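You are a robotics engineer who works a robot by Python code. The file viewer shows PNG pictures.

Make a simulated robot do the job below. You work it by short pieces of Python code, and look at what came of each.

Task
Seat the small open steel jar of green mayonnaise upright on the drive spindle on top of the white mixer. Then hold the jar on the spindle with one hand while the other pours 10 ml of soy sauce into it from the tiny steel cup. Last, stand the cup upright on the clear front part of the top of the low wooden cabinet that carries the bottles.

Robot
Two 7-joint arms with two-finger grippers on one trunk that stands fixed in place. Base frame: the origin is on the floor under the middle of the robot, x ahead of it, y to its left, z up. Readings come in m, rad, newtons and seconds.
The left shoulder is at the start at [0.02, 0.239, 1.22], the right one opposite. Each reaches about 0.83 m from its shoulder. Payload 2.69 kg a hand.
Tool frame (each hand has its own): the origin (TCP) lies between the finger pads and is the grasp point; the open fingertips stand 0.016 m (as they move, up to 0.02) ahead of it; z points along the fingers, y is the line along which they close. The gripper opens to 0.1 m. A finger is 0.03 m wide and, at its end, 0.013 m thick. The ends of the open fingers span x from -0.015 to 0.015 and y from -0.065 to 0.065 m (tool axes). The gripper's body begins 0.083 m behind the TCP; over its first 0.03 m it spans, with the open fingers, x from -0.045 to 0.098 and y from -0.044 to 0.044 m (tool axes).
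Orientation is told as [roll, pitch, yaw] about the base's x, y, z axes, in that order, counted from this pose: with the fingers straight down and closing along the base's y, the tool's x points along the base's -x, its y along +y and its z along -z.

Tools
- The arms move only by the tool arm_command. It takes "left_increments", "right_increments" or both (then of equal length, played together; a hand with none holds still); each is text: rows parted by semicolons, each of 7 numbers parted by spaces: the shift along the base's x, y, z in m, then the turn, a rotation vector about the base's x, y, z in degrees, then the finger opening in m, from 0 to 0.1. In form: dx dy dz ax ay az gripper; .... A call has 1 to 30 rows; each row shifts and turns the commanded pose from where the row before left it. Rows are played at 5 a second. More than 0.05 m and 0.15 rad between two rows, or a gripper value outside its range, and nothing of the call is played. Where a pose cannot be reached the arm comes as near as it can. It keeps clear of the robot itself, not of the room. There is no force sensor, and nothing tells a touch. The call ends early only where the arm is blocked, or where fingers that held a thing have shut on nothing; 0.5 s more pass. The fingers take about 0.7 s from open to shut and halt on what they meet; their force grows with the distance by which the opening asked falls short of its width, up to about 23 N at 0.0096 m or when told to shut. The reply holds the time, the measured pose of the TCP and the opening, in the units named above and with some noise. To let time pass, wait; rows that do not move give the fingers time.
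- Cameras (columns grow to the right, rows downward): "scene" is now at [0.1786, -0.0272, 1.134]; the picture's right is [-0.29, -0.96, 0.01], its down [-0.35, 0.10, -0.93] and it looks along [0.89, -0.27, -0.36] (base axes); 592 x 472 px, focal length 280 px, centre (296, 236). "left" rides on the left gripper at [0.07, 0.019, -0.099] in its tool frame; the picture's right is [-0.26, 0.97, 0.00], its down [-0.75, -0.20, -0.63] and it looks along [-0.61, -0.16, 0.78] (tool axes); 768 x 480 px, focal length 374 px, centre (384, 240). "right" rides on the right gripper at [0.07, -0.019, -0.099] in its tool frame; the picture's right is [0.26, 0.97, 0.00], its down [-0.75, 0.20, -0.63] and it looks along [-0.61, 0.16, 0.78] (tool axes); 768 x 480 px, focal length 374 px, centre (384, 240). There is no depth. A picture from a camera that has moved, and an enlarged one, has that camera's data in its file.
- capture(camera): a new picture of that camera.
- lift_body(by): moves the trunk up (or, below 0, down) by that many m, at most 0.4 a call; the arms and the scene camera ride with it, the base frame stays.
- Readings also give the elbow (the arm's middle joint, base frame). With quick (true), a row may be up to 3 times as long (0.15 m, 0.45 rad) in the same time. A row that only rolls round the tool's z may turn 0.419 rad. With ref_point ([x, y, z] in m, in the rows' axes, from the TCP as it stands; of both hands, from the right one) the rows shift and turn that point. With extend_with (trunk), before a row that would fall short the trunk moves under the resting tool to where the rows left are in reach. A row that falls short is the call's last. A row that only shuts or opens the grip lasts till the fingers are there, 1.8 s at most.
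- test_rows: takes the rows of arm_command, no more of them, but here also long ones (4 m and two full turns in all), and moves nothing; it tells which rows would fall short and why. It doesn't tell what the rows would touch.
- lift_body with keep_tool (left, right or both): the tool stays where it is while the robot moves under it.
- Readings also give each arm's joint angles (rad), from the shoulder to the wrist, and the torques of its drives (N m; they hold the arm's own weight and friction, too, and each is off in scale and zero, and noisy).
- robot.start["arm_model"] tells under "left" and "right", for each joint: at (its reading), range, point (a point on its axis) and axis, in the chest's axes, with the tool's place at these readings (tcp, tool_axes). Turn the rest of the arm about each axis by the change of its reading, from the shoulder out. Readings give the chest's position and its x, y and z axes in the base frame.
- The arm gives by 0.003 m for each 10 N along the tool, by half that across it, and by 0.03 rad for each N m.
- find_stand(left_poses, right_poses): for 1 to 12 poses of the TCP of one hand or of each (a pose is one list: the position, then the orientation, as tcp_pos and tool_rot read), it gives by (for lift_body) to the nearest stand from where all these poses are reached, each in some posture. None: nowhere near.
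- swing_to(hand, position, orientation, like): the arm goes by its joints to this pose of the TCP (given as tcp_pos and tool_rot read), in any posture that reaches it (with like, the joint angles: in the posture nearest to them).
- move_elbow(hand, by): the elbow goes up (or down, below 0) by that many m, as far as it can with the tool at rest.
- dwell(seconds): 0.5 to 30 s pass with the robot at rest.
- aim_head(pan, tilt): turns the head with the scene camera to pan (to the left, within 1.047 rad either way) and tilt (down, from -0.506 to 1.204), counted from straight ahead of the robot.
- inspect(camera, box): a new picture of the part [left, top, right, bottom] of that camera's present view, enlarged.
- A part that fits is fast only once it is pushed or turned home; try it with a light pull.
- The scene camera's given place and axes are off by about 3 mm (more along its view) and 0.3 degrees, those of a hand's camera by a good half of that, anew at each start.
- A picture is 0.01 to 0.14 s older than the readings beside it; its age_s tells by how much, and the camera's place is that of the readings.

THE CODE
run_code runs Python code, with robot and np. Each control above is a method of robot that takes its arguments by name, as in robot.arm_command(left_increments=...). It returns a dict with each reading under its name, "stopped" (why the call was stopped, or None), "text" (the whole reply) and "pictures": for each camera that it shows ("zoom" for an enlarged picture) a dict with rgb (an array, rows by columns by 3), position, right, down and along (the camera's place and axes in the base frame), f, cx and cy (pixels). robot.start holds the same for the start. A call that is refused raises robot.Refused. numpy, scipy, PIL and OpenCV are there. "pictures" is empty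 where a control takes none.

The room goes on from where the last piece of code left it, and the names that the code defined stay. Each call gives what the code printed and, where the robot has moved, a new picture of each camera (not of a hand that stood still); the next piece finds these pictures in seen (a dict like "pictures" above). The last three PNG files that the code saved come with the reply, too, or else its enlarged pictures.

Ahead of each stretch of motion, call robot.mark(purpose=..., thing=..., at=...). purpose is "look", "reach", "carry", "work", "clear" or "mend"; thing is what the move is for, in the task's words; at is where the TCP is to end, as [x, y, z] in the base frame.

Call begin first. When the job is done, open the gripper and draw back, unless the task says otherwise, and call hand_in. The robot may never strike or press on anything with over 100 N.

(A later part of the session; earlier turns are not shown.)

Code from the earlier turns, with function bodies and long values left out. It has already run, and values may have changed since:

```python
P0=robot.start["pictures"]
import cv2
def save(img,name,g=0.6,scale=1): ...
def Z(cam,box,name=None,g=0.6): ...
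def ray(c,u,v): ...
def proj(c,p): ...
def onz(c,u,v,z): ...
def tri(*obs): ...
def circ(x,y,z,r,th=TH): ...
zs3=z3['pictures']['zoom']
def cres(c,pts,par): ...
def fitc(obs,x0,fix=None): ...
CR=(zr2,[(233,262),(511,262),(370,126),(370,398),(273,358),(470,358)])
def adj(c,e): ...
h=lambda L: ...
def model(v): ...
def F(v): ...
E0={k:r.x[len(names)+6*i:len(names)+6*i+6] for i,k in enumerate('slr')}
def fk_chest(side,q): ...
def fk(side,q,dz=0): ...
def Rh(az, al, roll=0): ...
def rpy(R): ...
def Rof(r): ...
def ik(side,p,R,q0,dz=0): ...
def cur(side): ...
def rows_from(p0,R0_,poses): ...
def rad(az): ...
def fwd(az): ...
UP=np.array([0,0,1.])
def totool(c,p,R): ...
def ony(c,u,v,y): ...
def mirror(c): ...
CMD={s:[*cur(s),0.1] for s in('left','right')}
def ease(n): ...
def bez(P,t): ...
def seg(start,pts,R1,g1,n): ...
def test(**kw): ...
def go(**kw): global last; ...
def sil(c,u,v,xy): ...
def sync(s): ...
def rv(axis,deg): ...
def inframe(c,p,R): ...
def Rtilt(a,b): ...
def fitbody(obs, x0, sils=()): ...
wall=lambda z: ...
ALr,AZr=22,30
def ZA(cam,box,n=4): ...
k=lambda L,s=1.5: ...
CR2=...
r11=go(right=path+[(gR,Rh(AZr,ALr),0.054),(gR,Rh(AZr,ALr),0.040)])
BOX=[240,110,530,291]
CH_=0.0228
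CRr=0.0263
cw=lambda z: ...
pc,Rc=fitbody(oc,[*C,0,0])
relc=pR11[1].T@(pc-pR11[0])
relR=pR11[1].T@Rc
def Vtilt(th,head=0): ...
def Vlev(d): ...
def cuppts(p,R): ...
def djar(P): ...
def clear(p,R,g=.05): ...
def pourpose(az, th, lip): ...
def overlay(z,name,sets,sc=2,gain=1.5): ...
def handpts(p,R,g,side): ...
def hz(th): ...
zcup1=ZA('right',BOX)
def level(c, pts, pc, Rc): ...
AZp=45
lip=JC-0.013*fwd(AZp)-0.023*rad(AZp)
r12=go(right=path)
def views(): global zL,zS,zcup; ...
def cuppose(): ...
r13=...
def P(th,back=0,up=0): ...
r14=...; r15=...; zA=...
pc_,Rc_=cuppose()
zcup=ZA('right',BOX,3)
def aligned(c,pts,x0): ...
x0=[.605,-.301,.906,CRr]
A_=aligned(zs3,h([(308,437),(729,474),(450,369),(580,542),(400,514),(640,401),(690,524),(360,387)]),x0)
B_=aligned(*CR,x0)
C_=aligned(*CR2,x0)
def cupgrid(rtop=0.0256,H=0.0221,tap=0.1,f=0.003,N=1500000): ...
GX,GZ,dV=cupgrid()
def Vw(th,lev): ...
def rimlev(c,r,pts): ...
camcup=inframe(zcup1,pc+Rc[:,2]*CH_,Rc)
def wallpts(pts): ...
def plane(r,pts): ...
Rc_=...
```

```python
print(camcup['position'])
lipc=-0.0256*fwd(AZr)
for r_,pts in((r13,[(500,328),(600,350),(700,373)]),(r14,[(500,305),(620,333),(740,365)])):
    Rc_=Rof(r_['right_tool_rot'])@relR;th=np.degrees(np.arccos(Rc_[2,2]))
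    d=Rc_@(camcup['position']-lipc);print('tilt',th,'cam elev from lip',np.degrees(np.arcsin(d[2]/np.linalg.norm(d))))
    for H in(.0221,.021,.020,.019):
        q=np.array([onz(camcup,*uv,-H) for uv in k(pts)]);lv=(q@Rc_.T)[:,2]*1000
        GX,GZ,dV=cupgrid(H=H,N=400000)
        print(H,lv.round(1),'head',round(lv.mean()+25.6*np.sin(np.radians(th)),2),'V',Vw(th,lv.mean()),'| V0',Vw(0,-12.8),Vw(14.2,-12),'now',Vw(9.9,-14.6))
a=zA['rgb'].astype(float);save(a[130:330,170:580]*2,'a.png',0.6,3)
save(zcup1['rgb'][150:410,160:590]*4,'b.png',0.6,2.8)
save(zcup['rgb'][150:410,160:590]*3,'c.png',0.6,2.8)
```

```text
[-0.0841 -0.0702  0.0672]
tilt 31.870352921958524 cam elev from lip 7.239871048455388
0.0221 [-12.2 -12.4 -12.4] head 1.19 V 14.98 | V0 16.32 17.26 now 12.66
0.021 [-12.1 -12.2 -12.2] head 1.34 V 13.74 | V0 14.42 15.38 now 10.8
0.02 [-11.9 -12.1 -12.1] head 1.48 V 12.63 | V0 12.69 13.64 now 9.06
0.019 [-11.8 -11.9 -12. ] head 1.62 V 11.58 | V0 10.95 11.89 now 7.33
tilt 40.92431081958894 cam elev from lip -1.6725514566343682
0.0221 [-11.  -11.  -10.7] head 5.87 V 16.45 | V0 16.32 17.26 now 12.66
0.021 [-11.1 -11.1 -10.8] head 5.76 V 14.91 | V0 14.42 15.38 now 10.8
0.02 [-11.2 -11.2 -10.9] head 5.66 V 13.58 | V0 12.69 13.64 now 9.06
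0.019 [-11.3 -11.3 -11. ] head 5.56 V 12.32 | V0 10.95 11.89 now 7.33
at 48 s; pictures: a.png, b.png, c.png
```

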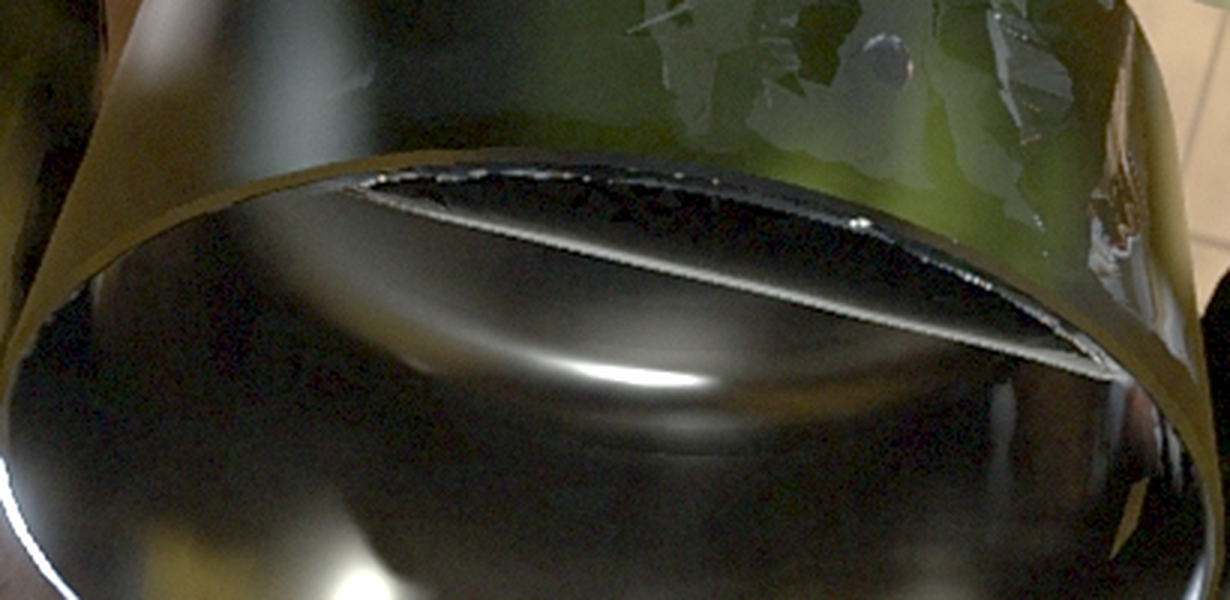

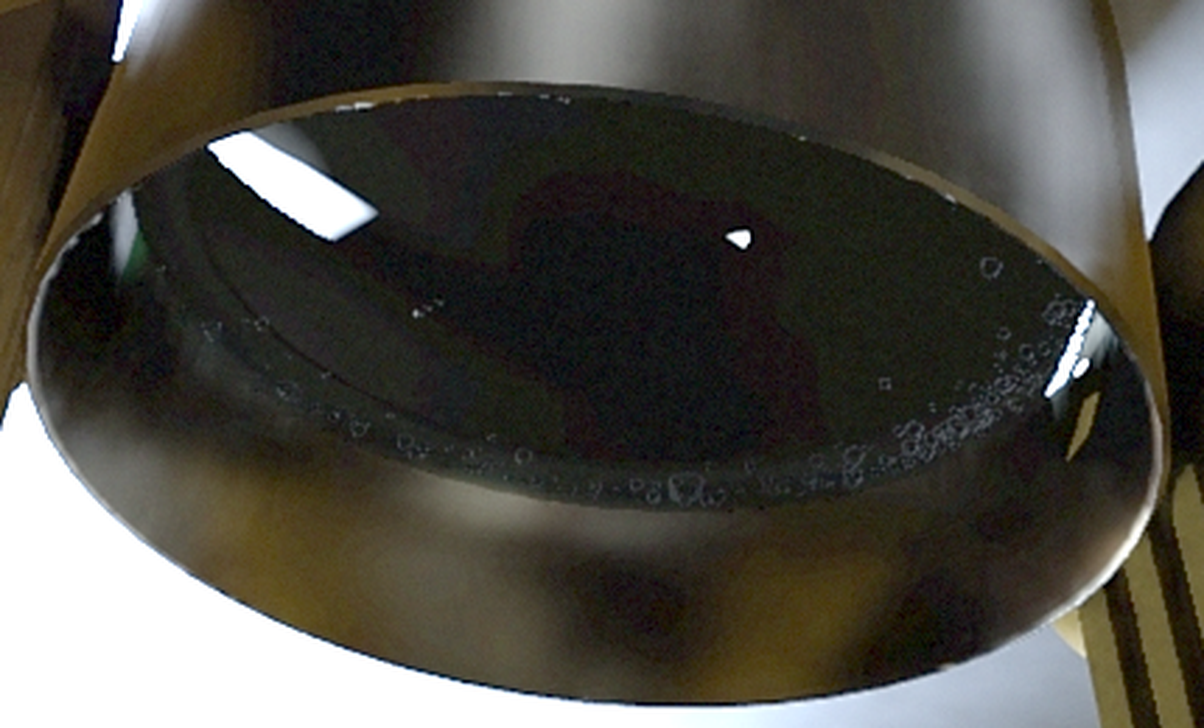

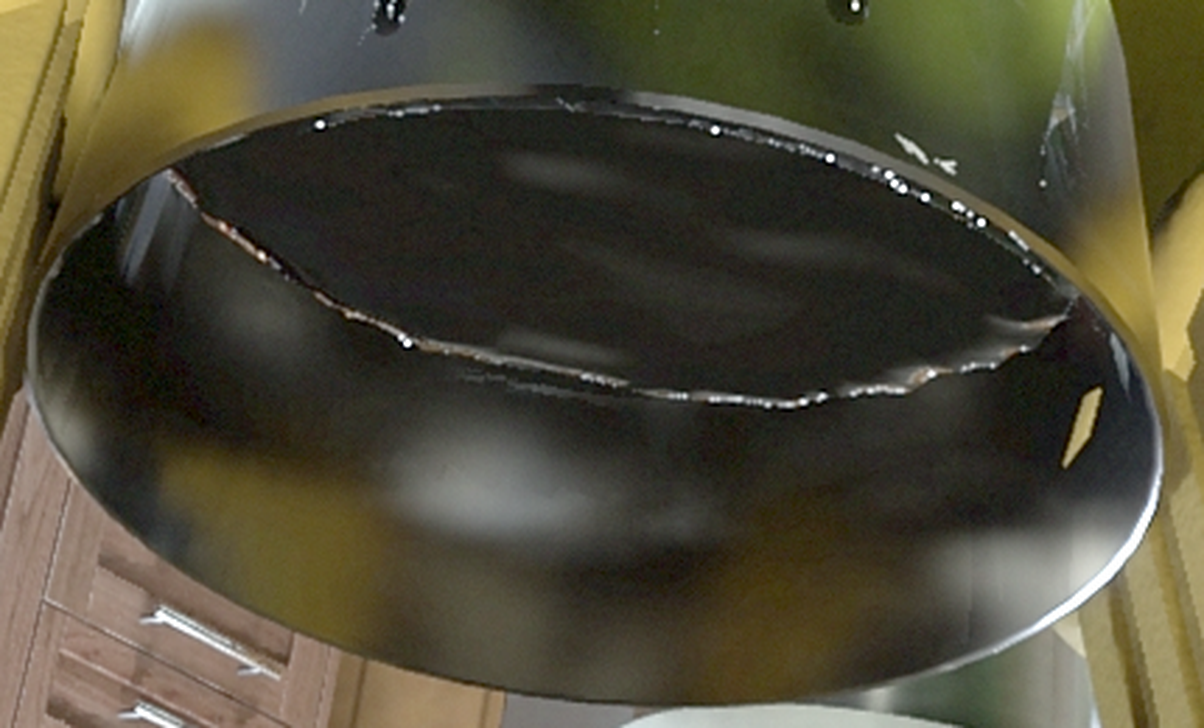

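```python
GX,GZ,dV=cupgrid()
Dw=inframe(zcup1,pc+Rc[:,2]*CH_,np.eye(3))
def refl(pts):
    out=[]
    for uv in pts:
        o,d=ray(Dw,*uv);s=np.roots([d[:2]@d[:2],2*o[:2]@d[:2],o[:2]@o[:2]-.0257**2]).real.max();out.append((o+s*d)[2]*500)
    return np.array(out)
print('flat level by reflection',refl([(160+a/2.8,150+b/2.8) for a,b in[(210,148),(270,198),(333,240)]]),refl(k([(372,324),(400,345),(432,364)])))
print('meniscus edge',wallpts([(160+a/2.8,150+b/2.8) for a,b in[(420,468),(560,503),(680,511),(800,505),(950,460)]])[:,2]*1000)
def gapfit(r,pts):
    Rc_=Rof(r['right_tool_rot'])@relR;th=np.degrees(np.arccos(Rc_[2,2]))
    for gap in(0,.0005,.001,.0015,.002):
        out=[]
        for u,v in k(pts):
            o,d=ray(camcup,u,v);r0=0.0256-gap+0.1*o[2];k_=0.1*d[2]
            s=np.roots([d[:2]@d[:2]-k_**2,2*(o[:2]@d[:2]-r0*k_),o[:2]@o[:2]-r0**2]).real.max();out.append((Rc_@(o+s*d))[2]*1000)
        print(round(th),gap,round(np.mean(out),2),round(np.std(out),2),Vw(th,np.mean(out)))
gapfit(r11,[(322,335),(330,370),(360,405),(420,442),(500,474),(600,485),(700,476),(770,446),(815,415)])
gapfit(r12,[(325,322),(345,345),(360,362),(400,384),(443,410),(460,417),(540,435),(620,444),(700,446),(770,432),(805,416),(826,400)])
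gapfit(r15,[(335,320),(350,342),(400,376),(460,408),(540,426),(600,436),(660,441),(720,431),(770,416),(805,398),(812,391)])
for hd in(0,.0005,.001,.002,.0035): print(hd,[(th,round(float(Vtilt(th,hd)),1)) for th in(32,41,42,43,44,46,48,50,52,54)])
```

```text
flat level by reflection [-11.9523 -12.0943 -12.0853] [-11.9132 -11.9246 -11.8983]
meniscus edge [-11.2335 -11.1709 -11.291  -11.1944 -11.462 ]
1 0 -12.98 0.64 16.0
1 0.0005 -12.53 0.57 16.86
1 0.001 -12.05 0.54 17.75
1 0.0015 -11.54 0.59 18.7
1 0.002 -11.0 0.74 19.73
14 0 -12.09 0.52 17.11
14 0.0005 -11.8 0.43 17.68
14 0.001 -11.48 0.35 18.3
14 0.0015 -11.14 0.35 18.94
14 0.002 -10.73 0.61 19.75
10 0 -14.65 0.31 12.59
10 0.0005 -14.31 0.25 13.23
10 0.001 -13.95 0.24 13.89
10 0.0015 -13.58 0.32 14.59
10 0.002 -13.18 0.46 15.34
0 [(32, 12.8), (41, 8.0), (42, 7.6), (43, 7.2), (44, 6.8), (46, 6.1), (48, 5.5), (50, 4.9), (52, 4.3), (54, 3.9)]
0.0005 [(32, 13.7), (41, 8.6), (42, 8.2), (43, 7.8), (44, 7.4), (46, 6.7), (48, 6.0), (50, 5.4), (52, 4.8), (54, 4.3)]
0.001 [(32, 14.6), (41, 9.3), (42, 8.9), (43, 8.4), (44, 8.0), (46, 7.2), (48, 6.5), (50, 5.9), (52, 5.3), (54, 4.8)]
0.002 [(32, 16.3), (41, 10.7), (42, 10.2), (43, 9.7), (44, 9.3), (46, 8.4), (48, 7.7), (50, 7.0), (52, 6.3), (54, 5.7)]
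0.0035 [(32, 19.1), (41, 12.8), (42, 12.3), (43, 11.8), (44, 11.3), (46, 10.4), (48, 9.5), (50, 8.7), (52, 8.0), (54, 7.3)]
at 48 s; pictures: none, as the robot has not moved
```

```python
path=[P(12,.012),P(16,.008),P(21,.004),P(26,.001),P(31),P(35),P(38.5),P(41),P(42.5),P(43.3)]
t=test(right=path);print(t)
def strip(n,dt,name):
    ims=[]
    for i in range(n):
        z=robot.inspect(camera='right',box=[285,100,485,225]);ims.append(z['pictures']['zoom']['rgb'].astype(float));print(z.get('time_s'),end=' ')
        if i<n-1: robot.dwell(seconds=dt)
    save(np.vstack([np.hstack(ims[i:i+2]) for i in range(0,n,2)])*2,name,0.55,0.9)
    return z['pictures']['zoom']
if t.startswith('every'):
    robot.mark(purpose='work',thing='pour 10 ml of soy sauce from the tiny steel cup into the jar',at=P(43.3)[0].tolist())
    r16=go(right=path)
    zq=strip(4,0.5,'b.png')
    zB=ZA('right',BOX,2);save(zB['rgb']*2,'a.png',0.5,1.5)
```

```text
every row is in reach
time_s: 49.9
left_tcp_pos: [0.6895, -0.09, 1.1565]
left_tool_rot: [-0.231, -0.777, -0.22]
left_opening: 0.0041
left_joint angles: [2.007, -0.101, 0.956, 0.892, -1.129, -0.62, 0.648]
left_joint torques: [14.25, 1.69, 3.86, -4.24, 0.25, 0.28, -0.09]
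left_elbow: [0.3162, 0.1826, 1.3375]
right_tcp_pos: [0.6907, -0.1516, 1.1922]
right_tool_rot: [-0.02, -1.134, 0.803]
right_opening: 0.0505
right_joint angles: [2.145, 0.576, 0.782, 1.34, 0.038, -0.307, -1.145]
right_joint torques: [16.55, -1.28, 8.2, -5.05, 0.37, 0.63, 0.0]
right_elbow: [0.2675, -0.3964, 1.3548]
right joints allow a turn about the tool's z of: [4.887, -2.618]
trunk travel left (down, up): [-0.446, 0.244]
chest position: [0.0204, -0.0011, 1.2183]
chest axes: [[0.9998, 0.0, -0.0173], [0.0, 1.0, 0.0], [0.0173, 0.0, 0.9998]]
head pan, tilt: [-0.295, 0.353]
right err mm [-1.6461  1.8872 -0.0866] deg [-0.0284  0.0913  0.0926]
stopped None
None None None None
at 53 s; pictures: scene, right, b.png, a.png
```

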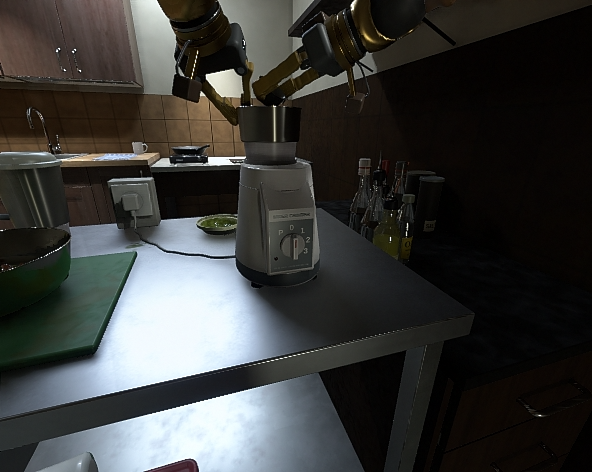

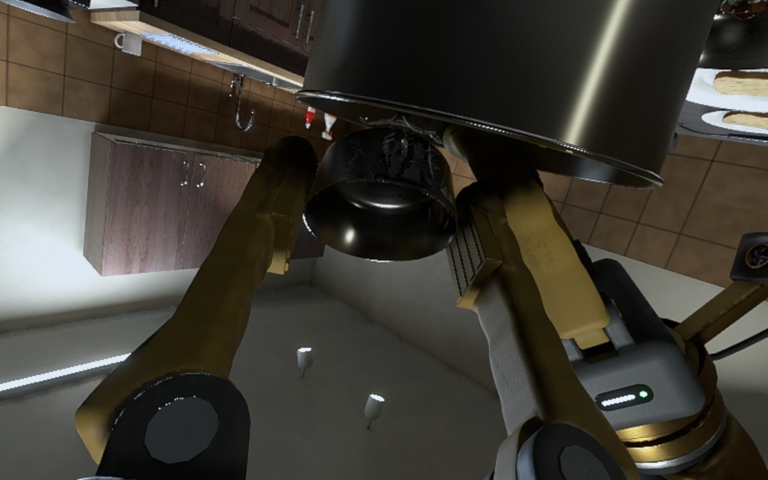

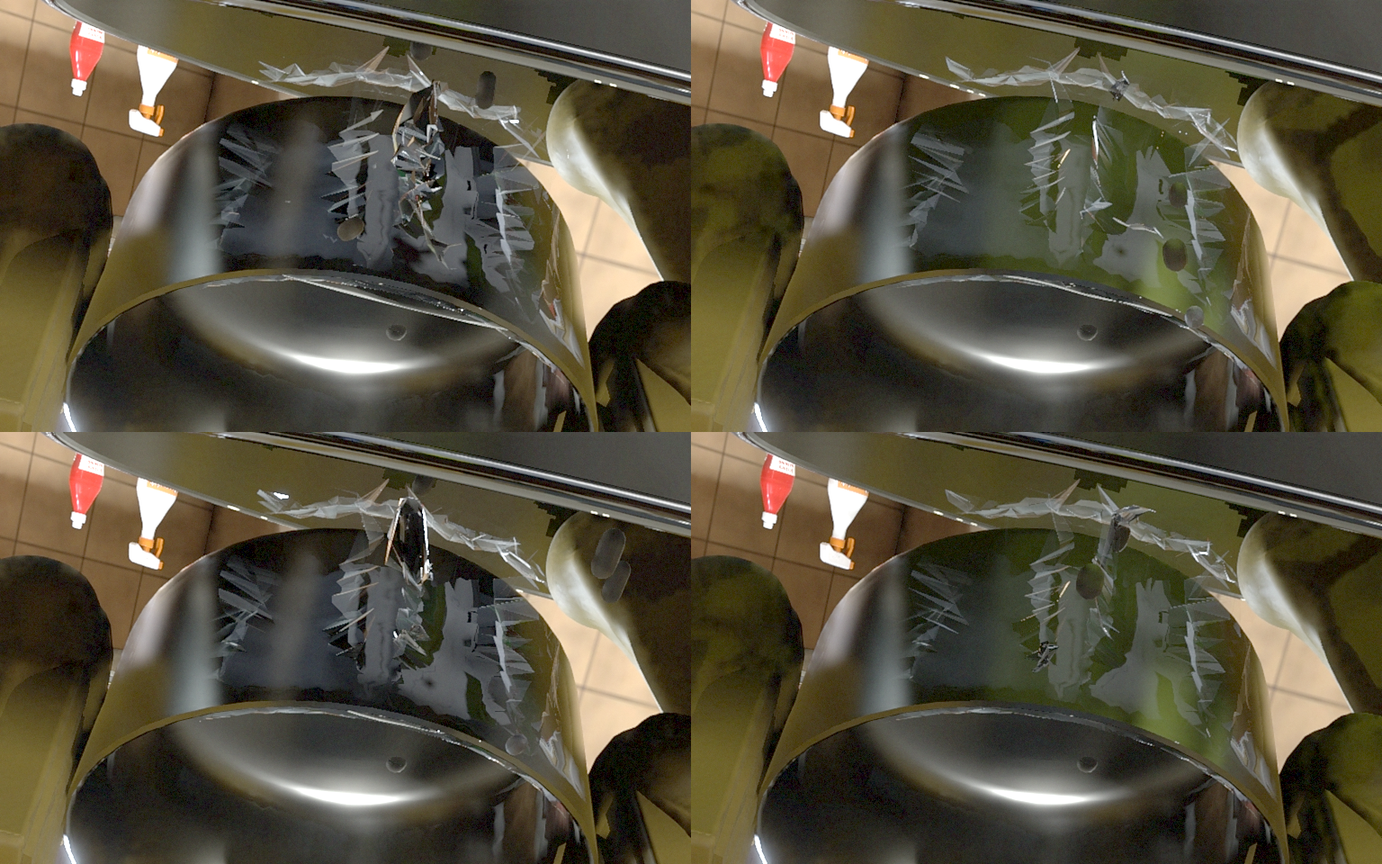

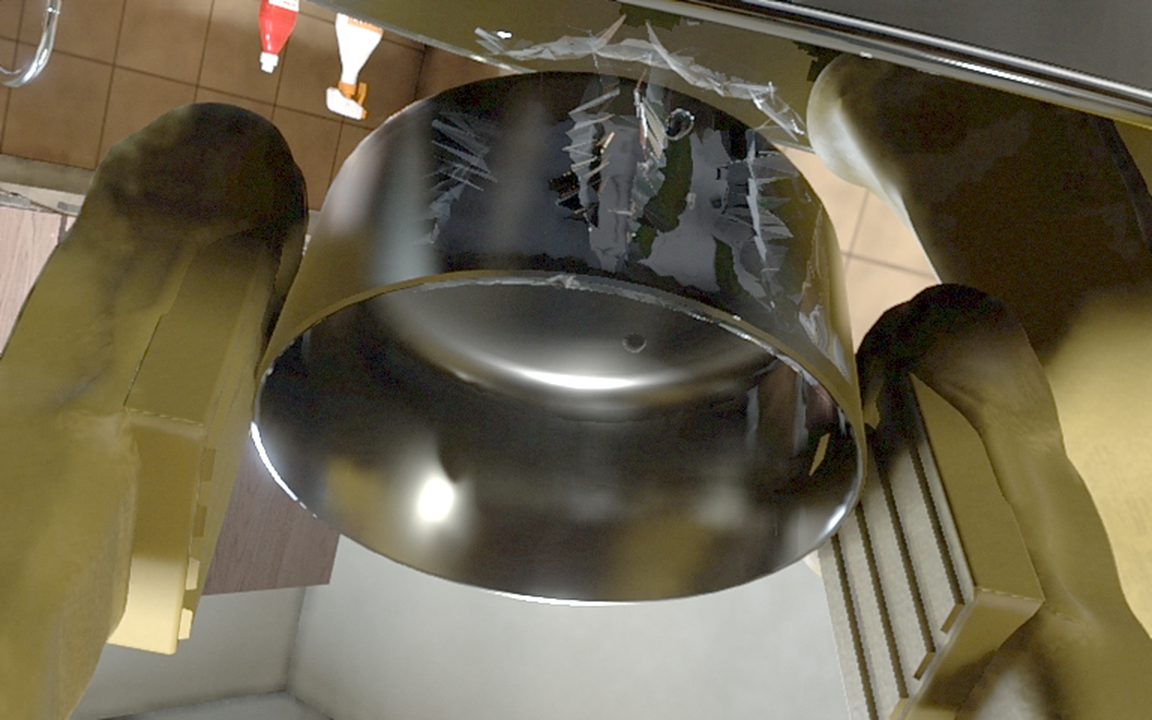

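```python
backp=[P(41.5),P(38),P(33),P(27,.001),P(21,.004),P(15,.009),P(10.5,.014),P(8,.017)]
t=test(right=backp);print(t)
if t.startswith('every'):
    r17=go(right=backp)
    last=robot.dwell(seconds=1.5)
    views()
```

```text
every row is in reach
time_s: 57.4
left_tcp_pos: [0.6895, -0.09, 1.1565]
left_tool_rot: [-0.231, -0.777, -0.22]
left_opening: 0.0041
left_joint angles: [2.007, -0.101, 0.956, 0.892, -1.129, -0.62, 0.648]
left_joint torques: [14.27, 2.04, 4.54, -4.07, 0.32, 0.17, -0.08]
left_elbow: [0.3163, 0.1823, 1.3379]
right_tcp_pos: [0.685, -0.1597, 1.1992]
right_tool_rot: [-0.009, -0.517, 0.794]
right_opening: 0.0505
right_joint angles: [2.222, 0.143, 0.389, 0.822, -0.068, -1.03, -0.723]
right_joint torques: [18.74, 1.0, 3.4, -7.0, 0.31, 0.74, 0.03]
right_elbow: [0.292, -0.2733, 1.3925]
right joints allow a turn about the tool's z of: [4.014, -2.443]
trunk travel left (down, up): [-0.446, 0.244]
chest position: [0.0204, -0.0011, 1.2183]
chest axes: [[0.9998, 0.0, -0.0173], [0.0, 1.0, 0.0], [0.0173, 0.0, 0.9998]]
head pan, tilt: [-0.295, 0.353]
right err mm [-0.257   0.8763  0.8867] deg [-0.0594  0.1362  0.0316]
stopped None
at 59 s; pictures: scene, right, b.png, c.png, a.png
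```

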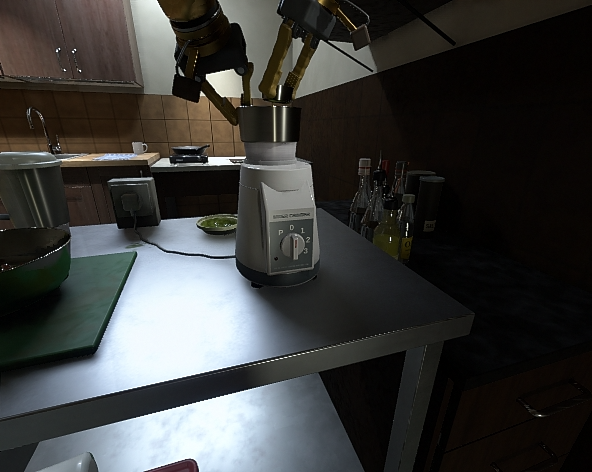

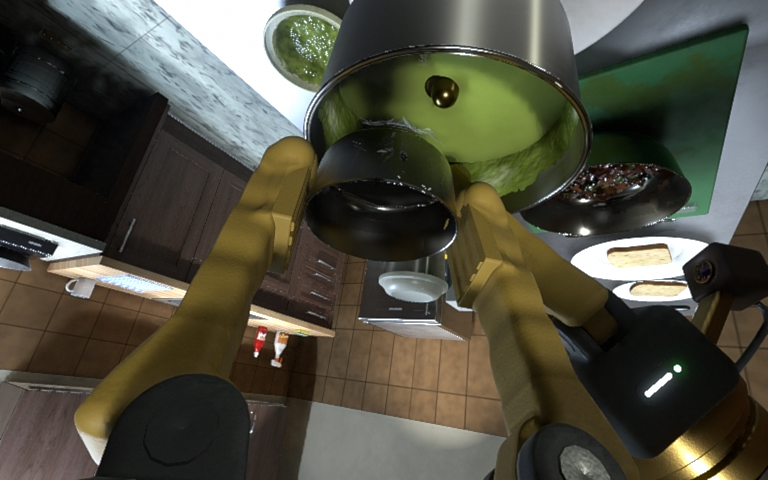

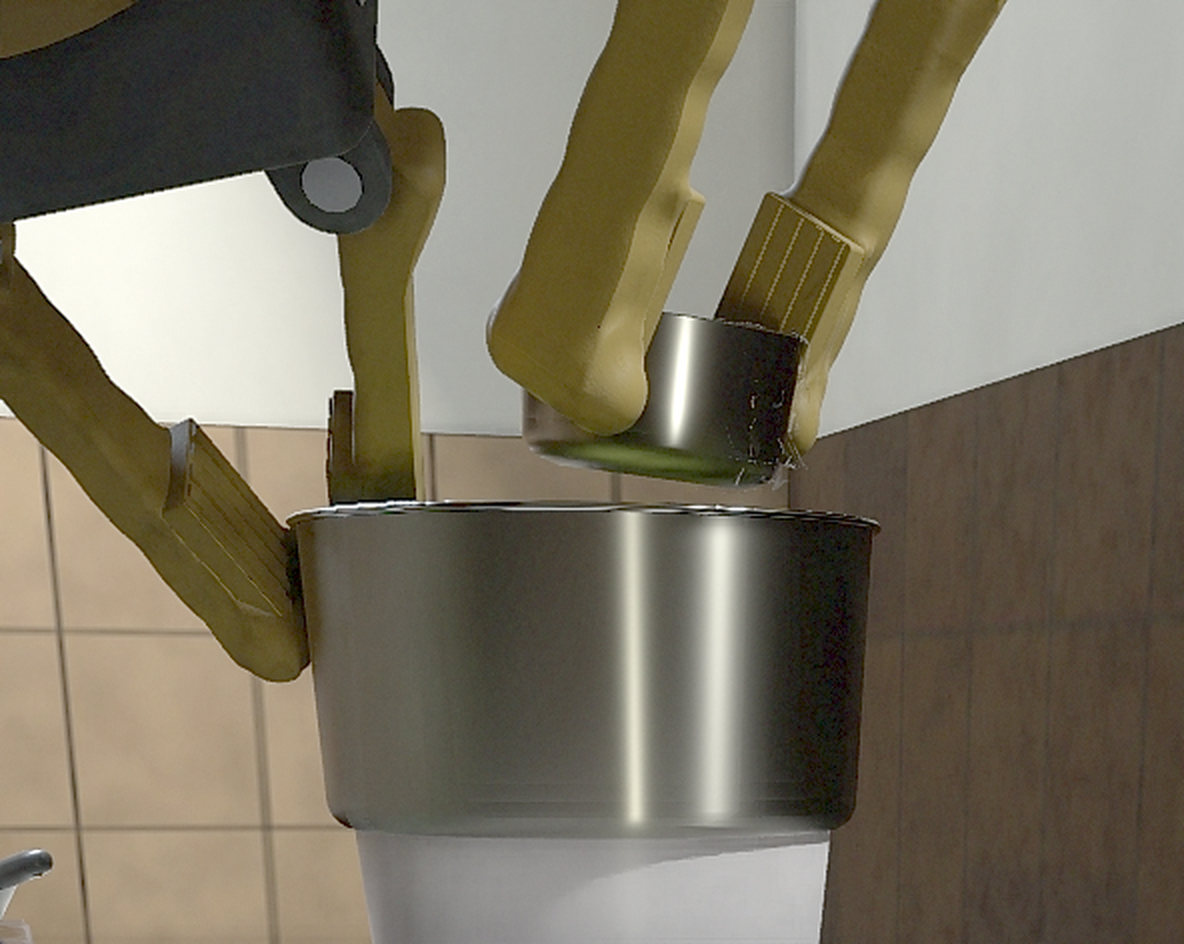

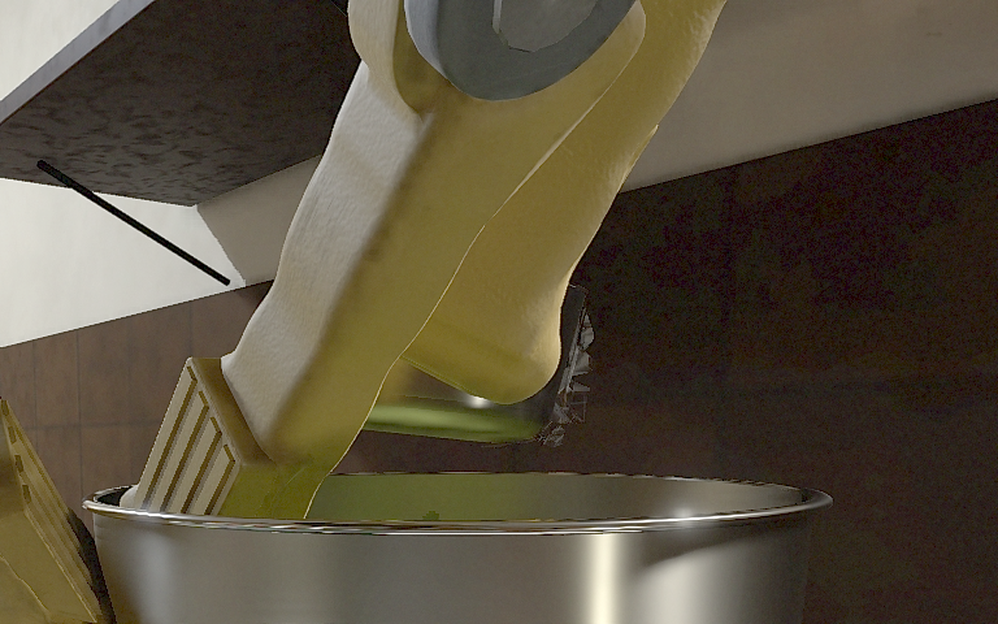

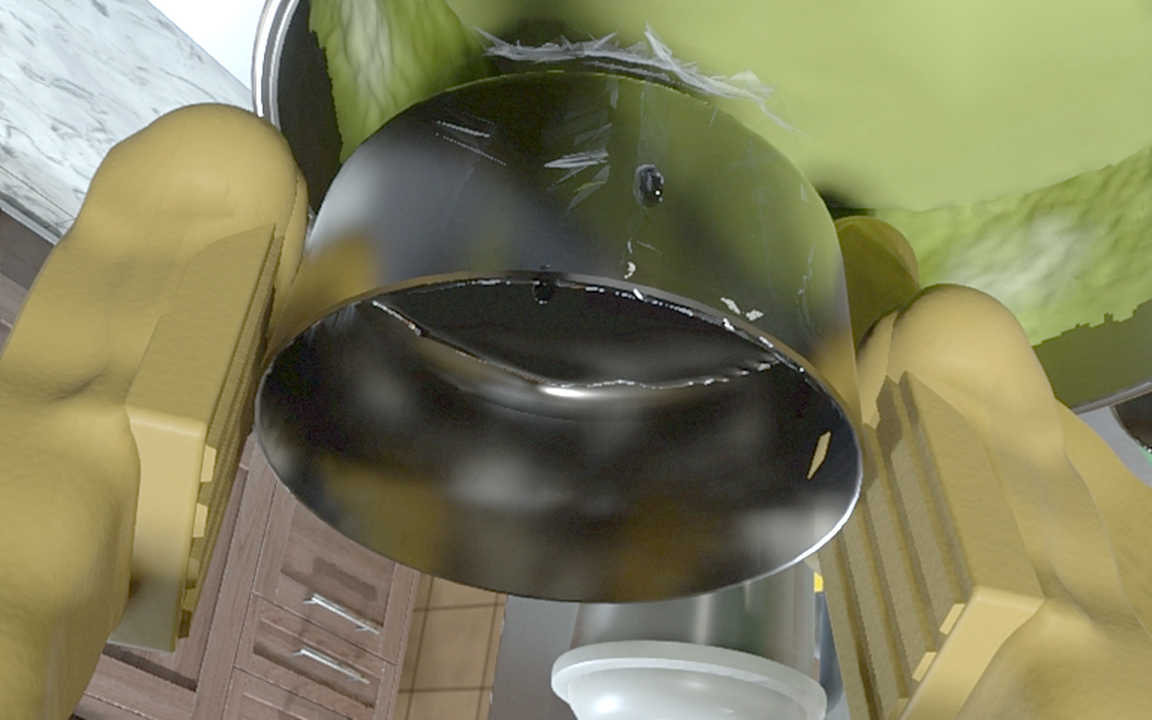

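```python
Rc_=Rof(r17['right_tool_rot'])@relR;th=np.degrees(np.arccos(Rc_[2,2]))
pts=[(372,302),(420,330),(480,360),(550,384),(620,383),(700,383),(770,366)]
for H in(.0221,.021,.020):
    q=np.array([onz(camcup,*uv,-H) for uv in k(pts)]);lv=(q@Rc_.T)[:,2]*1000;print(H,np.hypot(q[:,0],q[:,1]),lv.round(1),Vw(th,lv.mean()))
sync('right');p0,R0_,_=CMD['right']
AZc=-10;Rcab=pourpose(AZc,0,lip)[1]
CAB=np.array([.54,-.58,.7605])
pset=CAB-Rcab@relc;pe=pset+0.035*UP
path=[]
for t in ease(28):
    pos=bez([p0,p0+[-.10,-.10,.02],[.54,-.50,1.17],pe+.17*UP,pe],t)
    th_=8*np.clip(1-t/.12,0,1)
    R=pourpose(AZp+(AZc-AZp)*t,th_,lip)[1];path.append((pos,R,.04))
    print(pos,round(th_,1),clear(pos,R))
print(max(np.linalg.norm(a[0]-b[0]) for a,b in zip(path,path[1:])))
print(test(right=path+[(pset-.008*UP,Rcab,.04)]))
```

```text
0.0221 [0.0224 0.0204 0.0196 0.02   0.019  0.0213 0.0234] [-20.1 -19.7 -19.4 -19.2 -19.6 -20.  -20.7] 3.57
0.021 [0.0216 0.0193 0.0181 0.0185 0.0175 0.02   0.0225] [-19.2 -18.9 -18.5 -18.3 -18.7 -19.1 -19.9] 5.02
0.02 [0.0209 0.0183 0.0169 0.017  0.0161 0.0189 0.0217] [-18.4 -18.1 -17.7 -17.5 -17.9 -18.3 -19. ] 6.4
[ 0.6835 -0.1613  1.199 ] 7.8 [13. 22. 15. 13.]
[ 0.6798 -0.1651  1.1997] 7.2 [16. 26. 16. 12.]
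[ 0.6738 -0.1719  1.2007] 6.1 [22. 33. 18. 11.]
[ 0.6658 -0.1817  1.2017] 4.7 [32. 43. 19. 13.]
[ 0.6561 -0.1951  1.2024] 2.9 [46. 55. 18. 15.]
[ 0.645  -0.2121  1.2023] 0.7 [63. 72. 25. 15.]
[ 0.6331 -0.233   1.201 ] 0.0 [84. 93. 35. 27.]
[ 0.6208 -0.2575  1.1979] 0.0 [110. 119.  54.  52.]
[ 0.6085 -0.2853  1.1924] 0.0 [139. 148.  79.  82.]
[ 0.5965 -0.3156  1.1841] 0.0 [172. 181. 108. 113.]
[ 0.5853 -0.3477  1.1726] 0.0 [206. 216. 139. 145.]
[ 0.5752 -0.3803  1.1577] 0.0 [242. 252. 166. 170.]
[ 0.5662 -0.4125  1.1393] 0.0 [276. 288. 190. 198.]
[ 0.5584 -0.4432  1.1175] 0.0 [307. 325. 215. 227.]
[ 0.552  -0.4714  1.0928] 0.0 [336. 360. 241. 253.]
[ 0.5469 -0.4965  1.0655] 0.0 [364. 391. 264. 276.]
[ 0.5429 -0.5179  1.0366] 0.0 [390. 420. 281. 295.]
[ 0.5399 -0.5355  1.0067] 0.0 [410. 446. 295. 309.]
[ 0.5378 -0.5494  0.9768] 0.0 [428. 469. 305. 319.]
[ 0.5363 -0.5599  0.9477] 0.0 [442. 490. 312. 326.]
[ 0.5353 -0.5673  0.9204] 0.0 [451. 508. 316. 330.]
[ 0.5348 -0.5723  0.8954] 0.0 [458. 524. 318. 332.]
[ 0.5345 -0.5754  0.8735] 0.0 [464. 537. 318. 332.]
[ 0.5343 -0.5771  0.8551] 0.0 [469. 548. 318. 332.]
[ 0.5342 -0.5779  0.8404] 0.0 [473. 557. 316. 331.]
[ 0.5342 -0.5782  0.8299] 0.0 [476. 563. 315. 330.]
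[ 0.5342 -0.5783  0.8235] 0.0 [477. 567. 314. 329.]
[ 0.5342 -0.5783  0.8213] 0.0 [478. 568. 314. 329.]
0.03839980342356522
every row is in reach
at 59 s; pictures: scene
```

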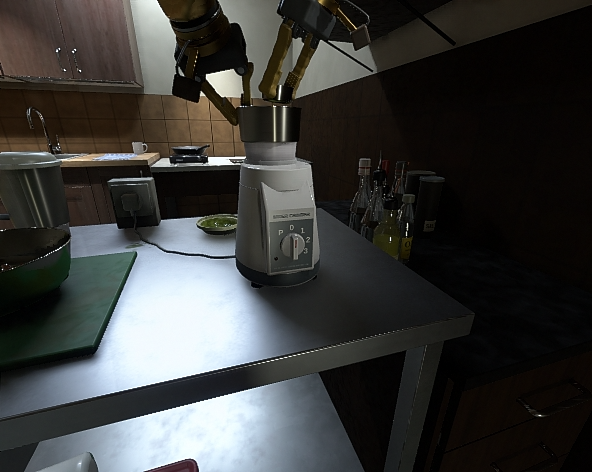

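```python
robot.mark(purpose='carry',thing='tiny steel cup',at=pset.tolist())
r18=go(right=path)
zS=ZA('scene',[420,225,580,352],3);save(zS['rgb']*4,'b.png',0.55,2)
zcup=ZA('right',BOX,3);save(zcup['rgb']*3,'a.png',0.5,1.5)
zW=ZA('right',[0,0,768,480],3);save(zW['rgb']*3,'c.png',0.55,1.5)
```

```text
time_s: 65.6
left_tcp_pos: [0.6895, -0.09, 1.1565]
left_tool_rot: [-0.231, -0.773, -0.22]
left_opening: 0.0041
left_joint angles: [2.007, -0.103, 0.96, 0.89, -1.126, -0.625, 0.644]
left_joint torques: [14.4, 1.91, 3.84, -3.49, 0.17, 0.31, -0.03]
left_elbow: [0.315, 0.1838, 1.3408]
right_tcp_pos: [0.5332, -0.5781, 0.8211]
right_tool_rot: [-0.009, -0.38, -0.162]
right_opening: 0.0505
right_joint angles: [1.742, 0.775, 0.127, 1.037, -0.068, -0.33, -0.569]
right_joint torques: [13.69, -1.7, 3.01, -5.89, 0.2, 0.54, 0.02]
right_elbow: [0.2543, -0.4631, 1.2328]
right joints allow a turn about the tool's z of: [4.189, -2.967]
trunk travel left (down, up): [-0.446, 0.244]
chest position: [0.0204, -0.0012, 1.2183]
chest axes: [[0.9999, 0.0001, -0.0173], [-0.0001, 1.0, 0.0], [0.0173, 0.0, 0.9999]]
head pan, tilt: [-0.295, 0.353]
right err mm [-0.9937  0.1628 -0.2202] deg [-0.0112 -0.0107  0.2537]
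stopped None
at 66 s; pictures: scene, right, b.png, a.png, c.png
```

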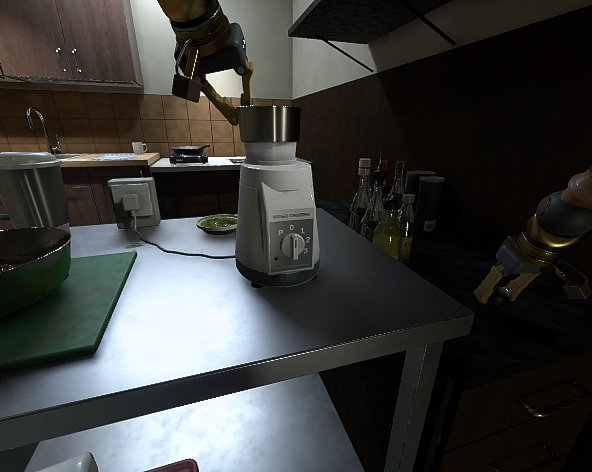

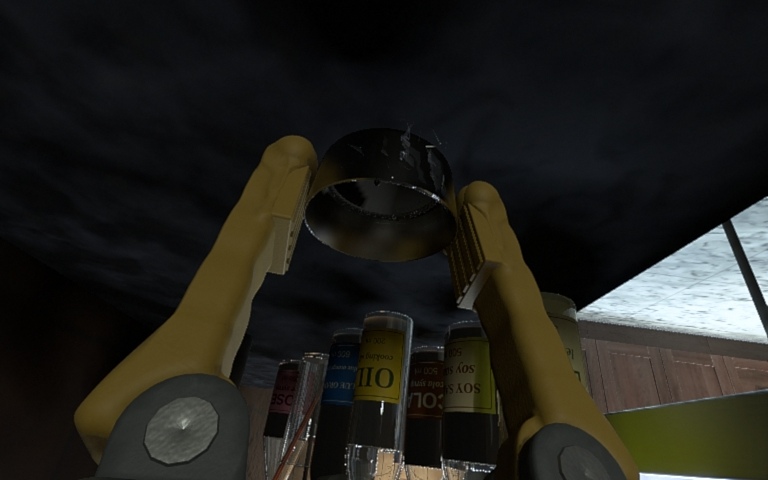

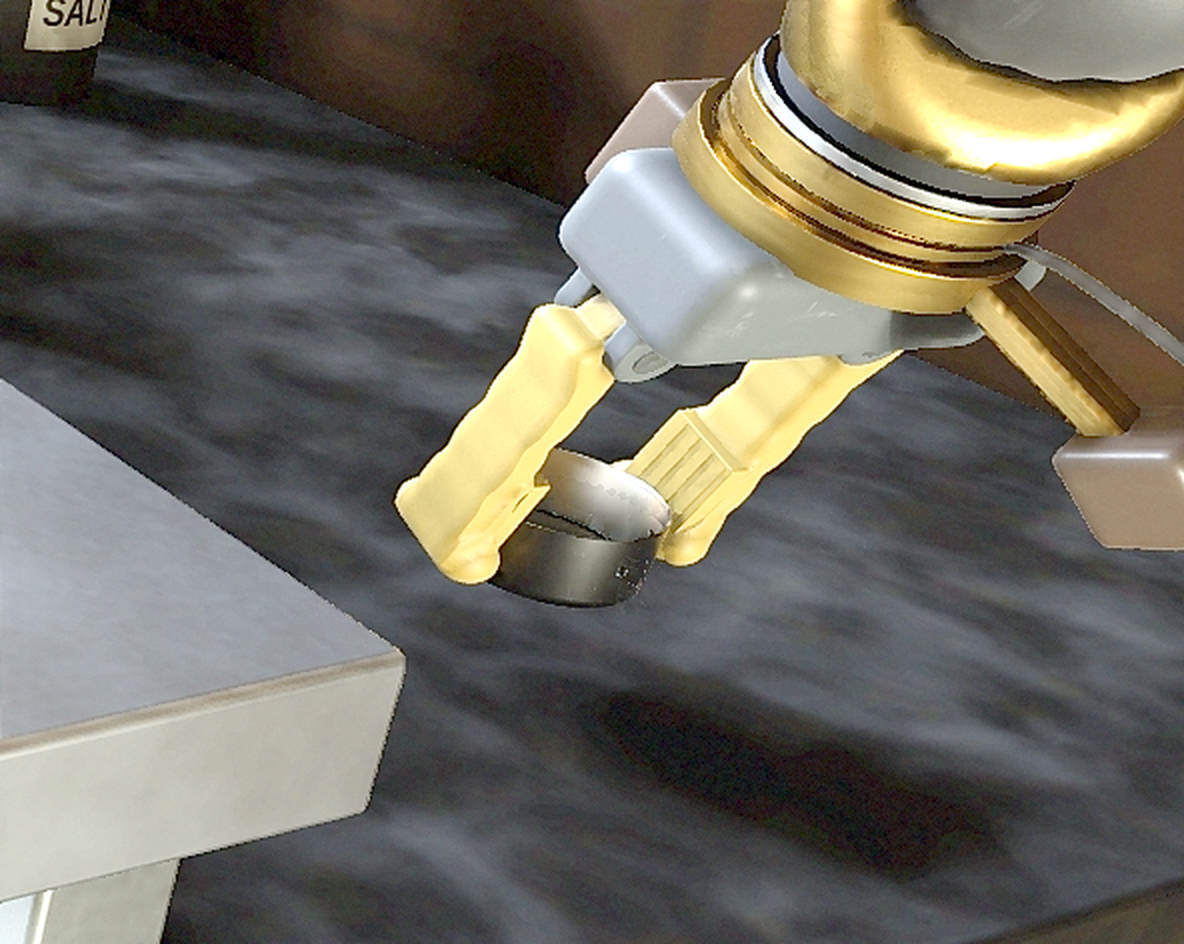

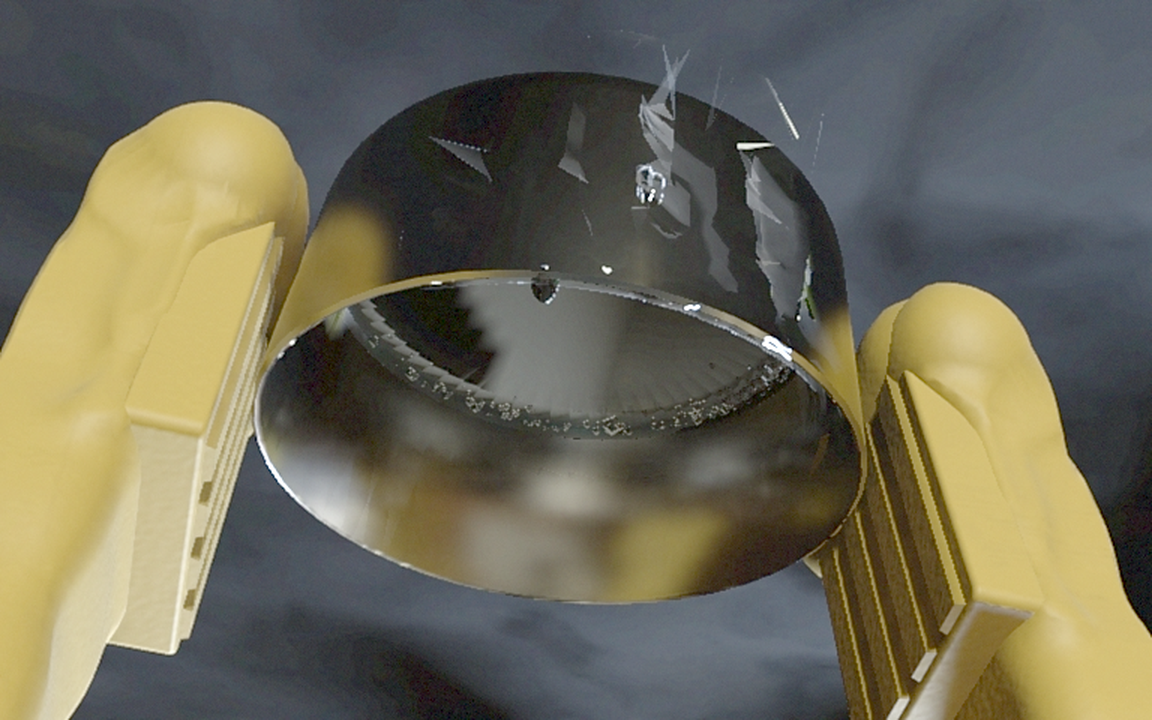

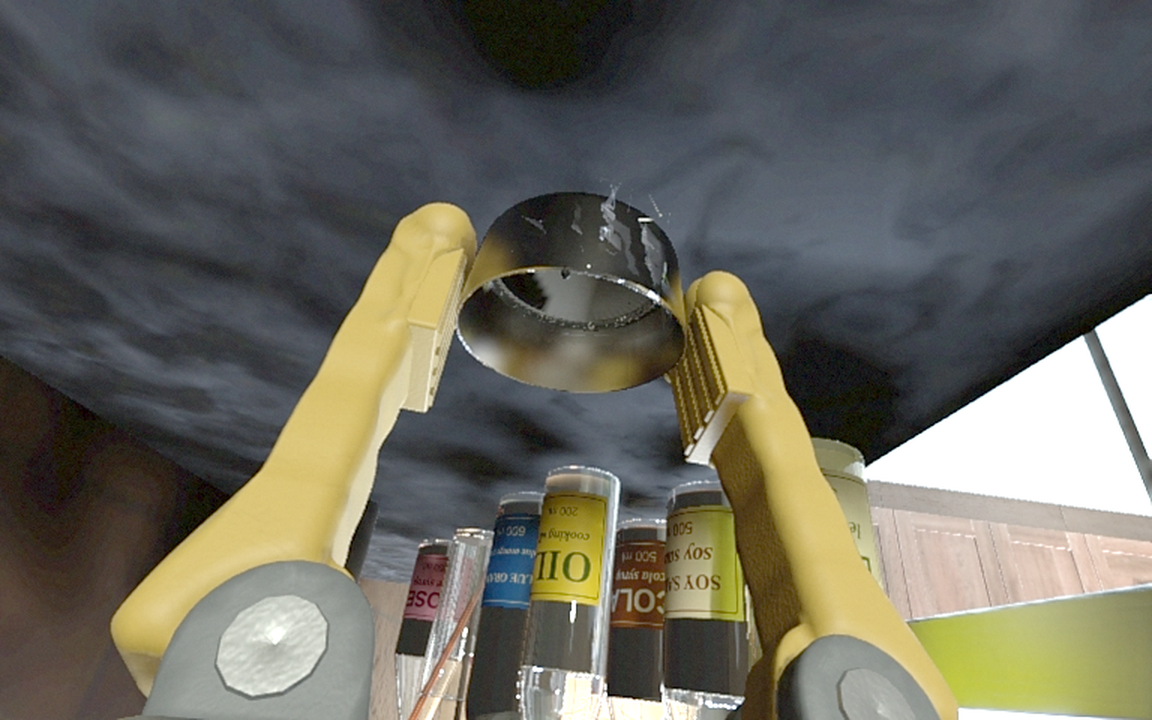

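```python
Rc_=Rof(r18['right_tool_rot'])@relR
W=wallpts(k([(352,332),(400,379),(480,418),(560,435),(620,439),(700,430),(760,404),(790,380)]))@Rc_.T*1000;print(W[:,2],W[:,2].mean())
print('poured',Vw(0,-12.0)-Vw(0,W[:,2].mean()-0.8))
for z in(.755,.76,.765): print(z,onz(zW,1148/1.5,296/1.5,z),onz(zW,870/1.5,464/1.5,z),onz(zW,580/1.5,465/1.5,z),onz(zW,825/1.5,438/1.5,z))
# plane sweep of the top's marbling between the scene and hand pictures
sS=adj(zS,E0['s'])
xs,ys=np.meshgrid(np.arange(.49,.72,.001),np.arange(-.78,-.47,.001))
def warp(c,z):
    uv=proj(c,np.c_[xs.ravel(),ys.ravel(),np.full(xs.size,z)]).astype(np.float32)
    g=c['rgb'].mean(2).astype(np.float32)
    return cv2.remap(g,uv[:,0].reshape(xs.shape),uv[:,1].reshape(xs.shape),cv2.INTER_LINEAR),uv.reshape(*xs.shape,2)
Rw=adj(P0['right'],E0['r']);Rw['rgb']=Rw['rgb'].astype(float)
mW=np.ones((480,768),np.uint8);cv2.fillPoly(mW,[np.array([(40,480),(240,115),(450,105),(520,180),(570,280),(768,170),(768,480)])],0);mW[:5]=0;mW[:,:5]=0;mW[:,-5:]=0;mW[:90,260:470]=0
for z in np.arange(.748,.773,.002):
    a_,ua=warp(zW,z);b_,ub=warp(Rw,z)
    m=cv2.remap(mW,ua[...,0],ua[...,1],cv2.INTER_NEAREST).astype(bool)&((ub[...,1]<112)|(ub[...,0]<150))&(ub[...,1]>3)&(ub[...,0]>3)
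    mf=m.astype(np.float32);bl=lambda x,s:cv2.GaussianBlur(x*mf,(0,0),s)/(cv2.GaussianBlur(mf,(0,0),s)+1e-6)
    print(round(z,3),m.sum(),round(np.corrcoef((bl(a_,2)-bl(a_,12))[m],(bl(b_,2)-bl(b_,12))[m])[0,1],3))
```

```text
[-18.3915 -18.114  -18.1803 -18.3549 -18.2592 -18.0747 -18.4262 -18.8766] -18.33468197953657
poured 12.99
0.755 [ 0.568  -0.3911  0.755 ] [ 0.7379 -0.3934  0.755 ] [ 0.8048 -0.5621  0.755 ] [ 0.71   -0.4337  0.755 ]
0.76 [ 0.5628 -0.3983  0.76  ] [ 0.7262 -0.4005  0.76  ] [ 0.7906 -0.5628  0.76  ] [ 0.6994 -0.4393  0.76  ]
0.765 [ 0.5576 -0.4055  0.765 ] [ 0.7146 -0.4076  0.765 ] [ 0.7763 -0.5635  0.765 ] [ 0.6888 -0.4448  0.765 ]
0.748 10148 -0.048
0.75 10089 0.065
0.752 10041 0.204
0.754 9982 0.363
0.756 9938 0.5
0.758 9891 0.613
0.76 9843 0.683
0.762 9801 0.664
0.764 9762 0.563
0.766 9715 0.417
0.768 9675 0.257
0.77 9647 0.084
0.772 9602 -0.055
at 66 s; pictures: none, as the robot has not moved
```

```python
sync('right');p0,R0_,_=CMD['right']
tg=np.r_[p0[:2],0.7600-(Rcab@relc)[2]-0.0008]
robot.mark(purpose='carry',thing='tiny steel cup',at=tg.tolist())
r19=go(right=seg(CMD['right'],[tg],R0_,.04,6))
zS=ZA('scene',[450,270,540,342],3);save(zS['rgb']*4,'b.png',0.55,2)
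zcup=ZA('right',[220,70,550,276],3);save(zcup['rgb']*3,'a.png',0.5,1.5)
```

```text
time_s: 67.0
left_tcp_pos: [0.6893, -0.0898, 1.1565]
left_tool_rot: [-0.234, -0.78, -0.218]
left_opening: 0.0041
left_joint angles: [2.005, -0.103, 0.958, 0.89, -1.127, -0.621, 0.646]
left_joint torques: [13.93, 1.32, 4.12, -3.89, 0.26, 0.2, -0.1]
left_elbow: [0.315, 0.1838, 1.3408]
right_tcp_pos: [0.5343, -0.5782, 0.7891]
right_tool_rot: [-0.015, -0.387, -0.167]
right_opening: 0.0505
right_joint angles: [1.597, 0.764, 0.218, 0.934, -0.037, -0.318, -0.597]
right_joint torques: [10.81, 0.62, 2.54, -3.92, 0.15, 0.2, -0.06]
right_elbow: [0.2598, -0.4577, 1.1955]
right joints allow a turn about the tool's z of: [4.014, -2.793]
trunk travel left (down, up): [-0.446, 0.244]
chest position: [0.0199, -0.0007, 1.2184]
chest axes: [[0.9999, 0.0001, -0.0168], [-0.0001, 1.0, -0.0004], [0.0168, 0.0004, 0.9999]]
head pan, tilt: [-0.295, 0.353]
right err mm [ 1.1    -0.1     4.0798] deg [-0.3802 -0.3434 -0.4151]
stopped None
at 67 s; pictures: scene, right, b.png, a.png
```

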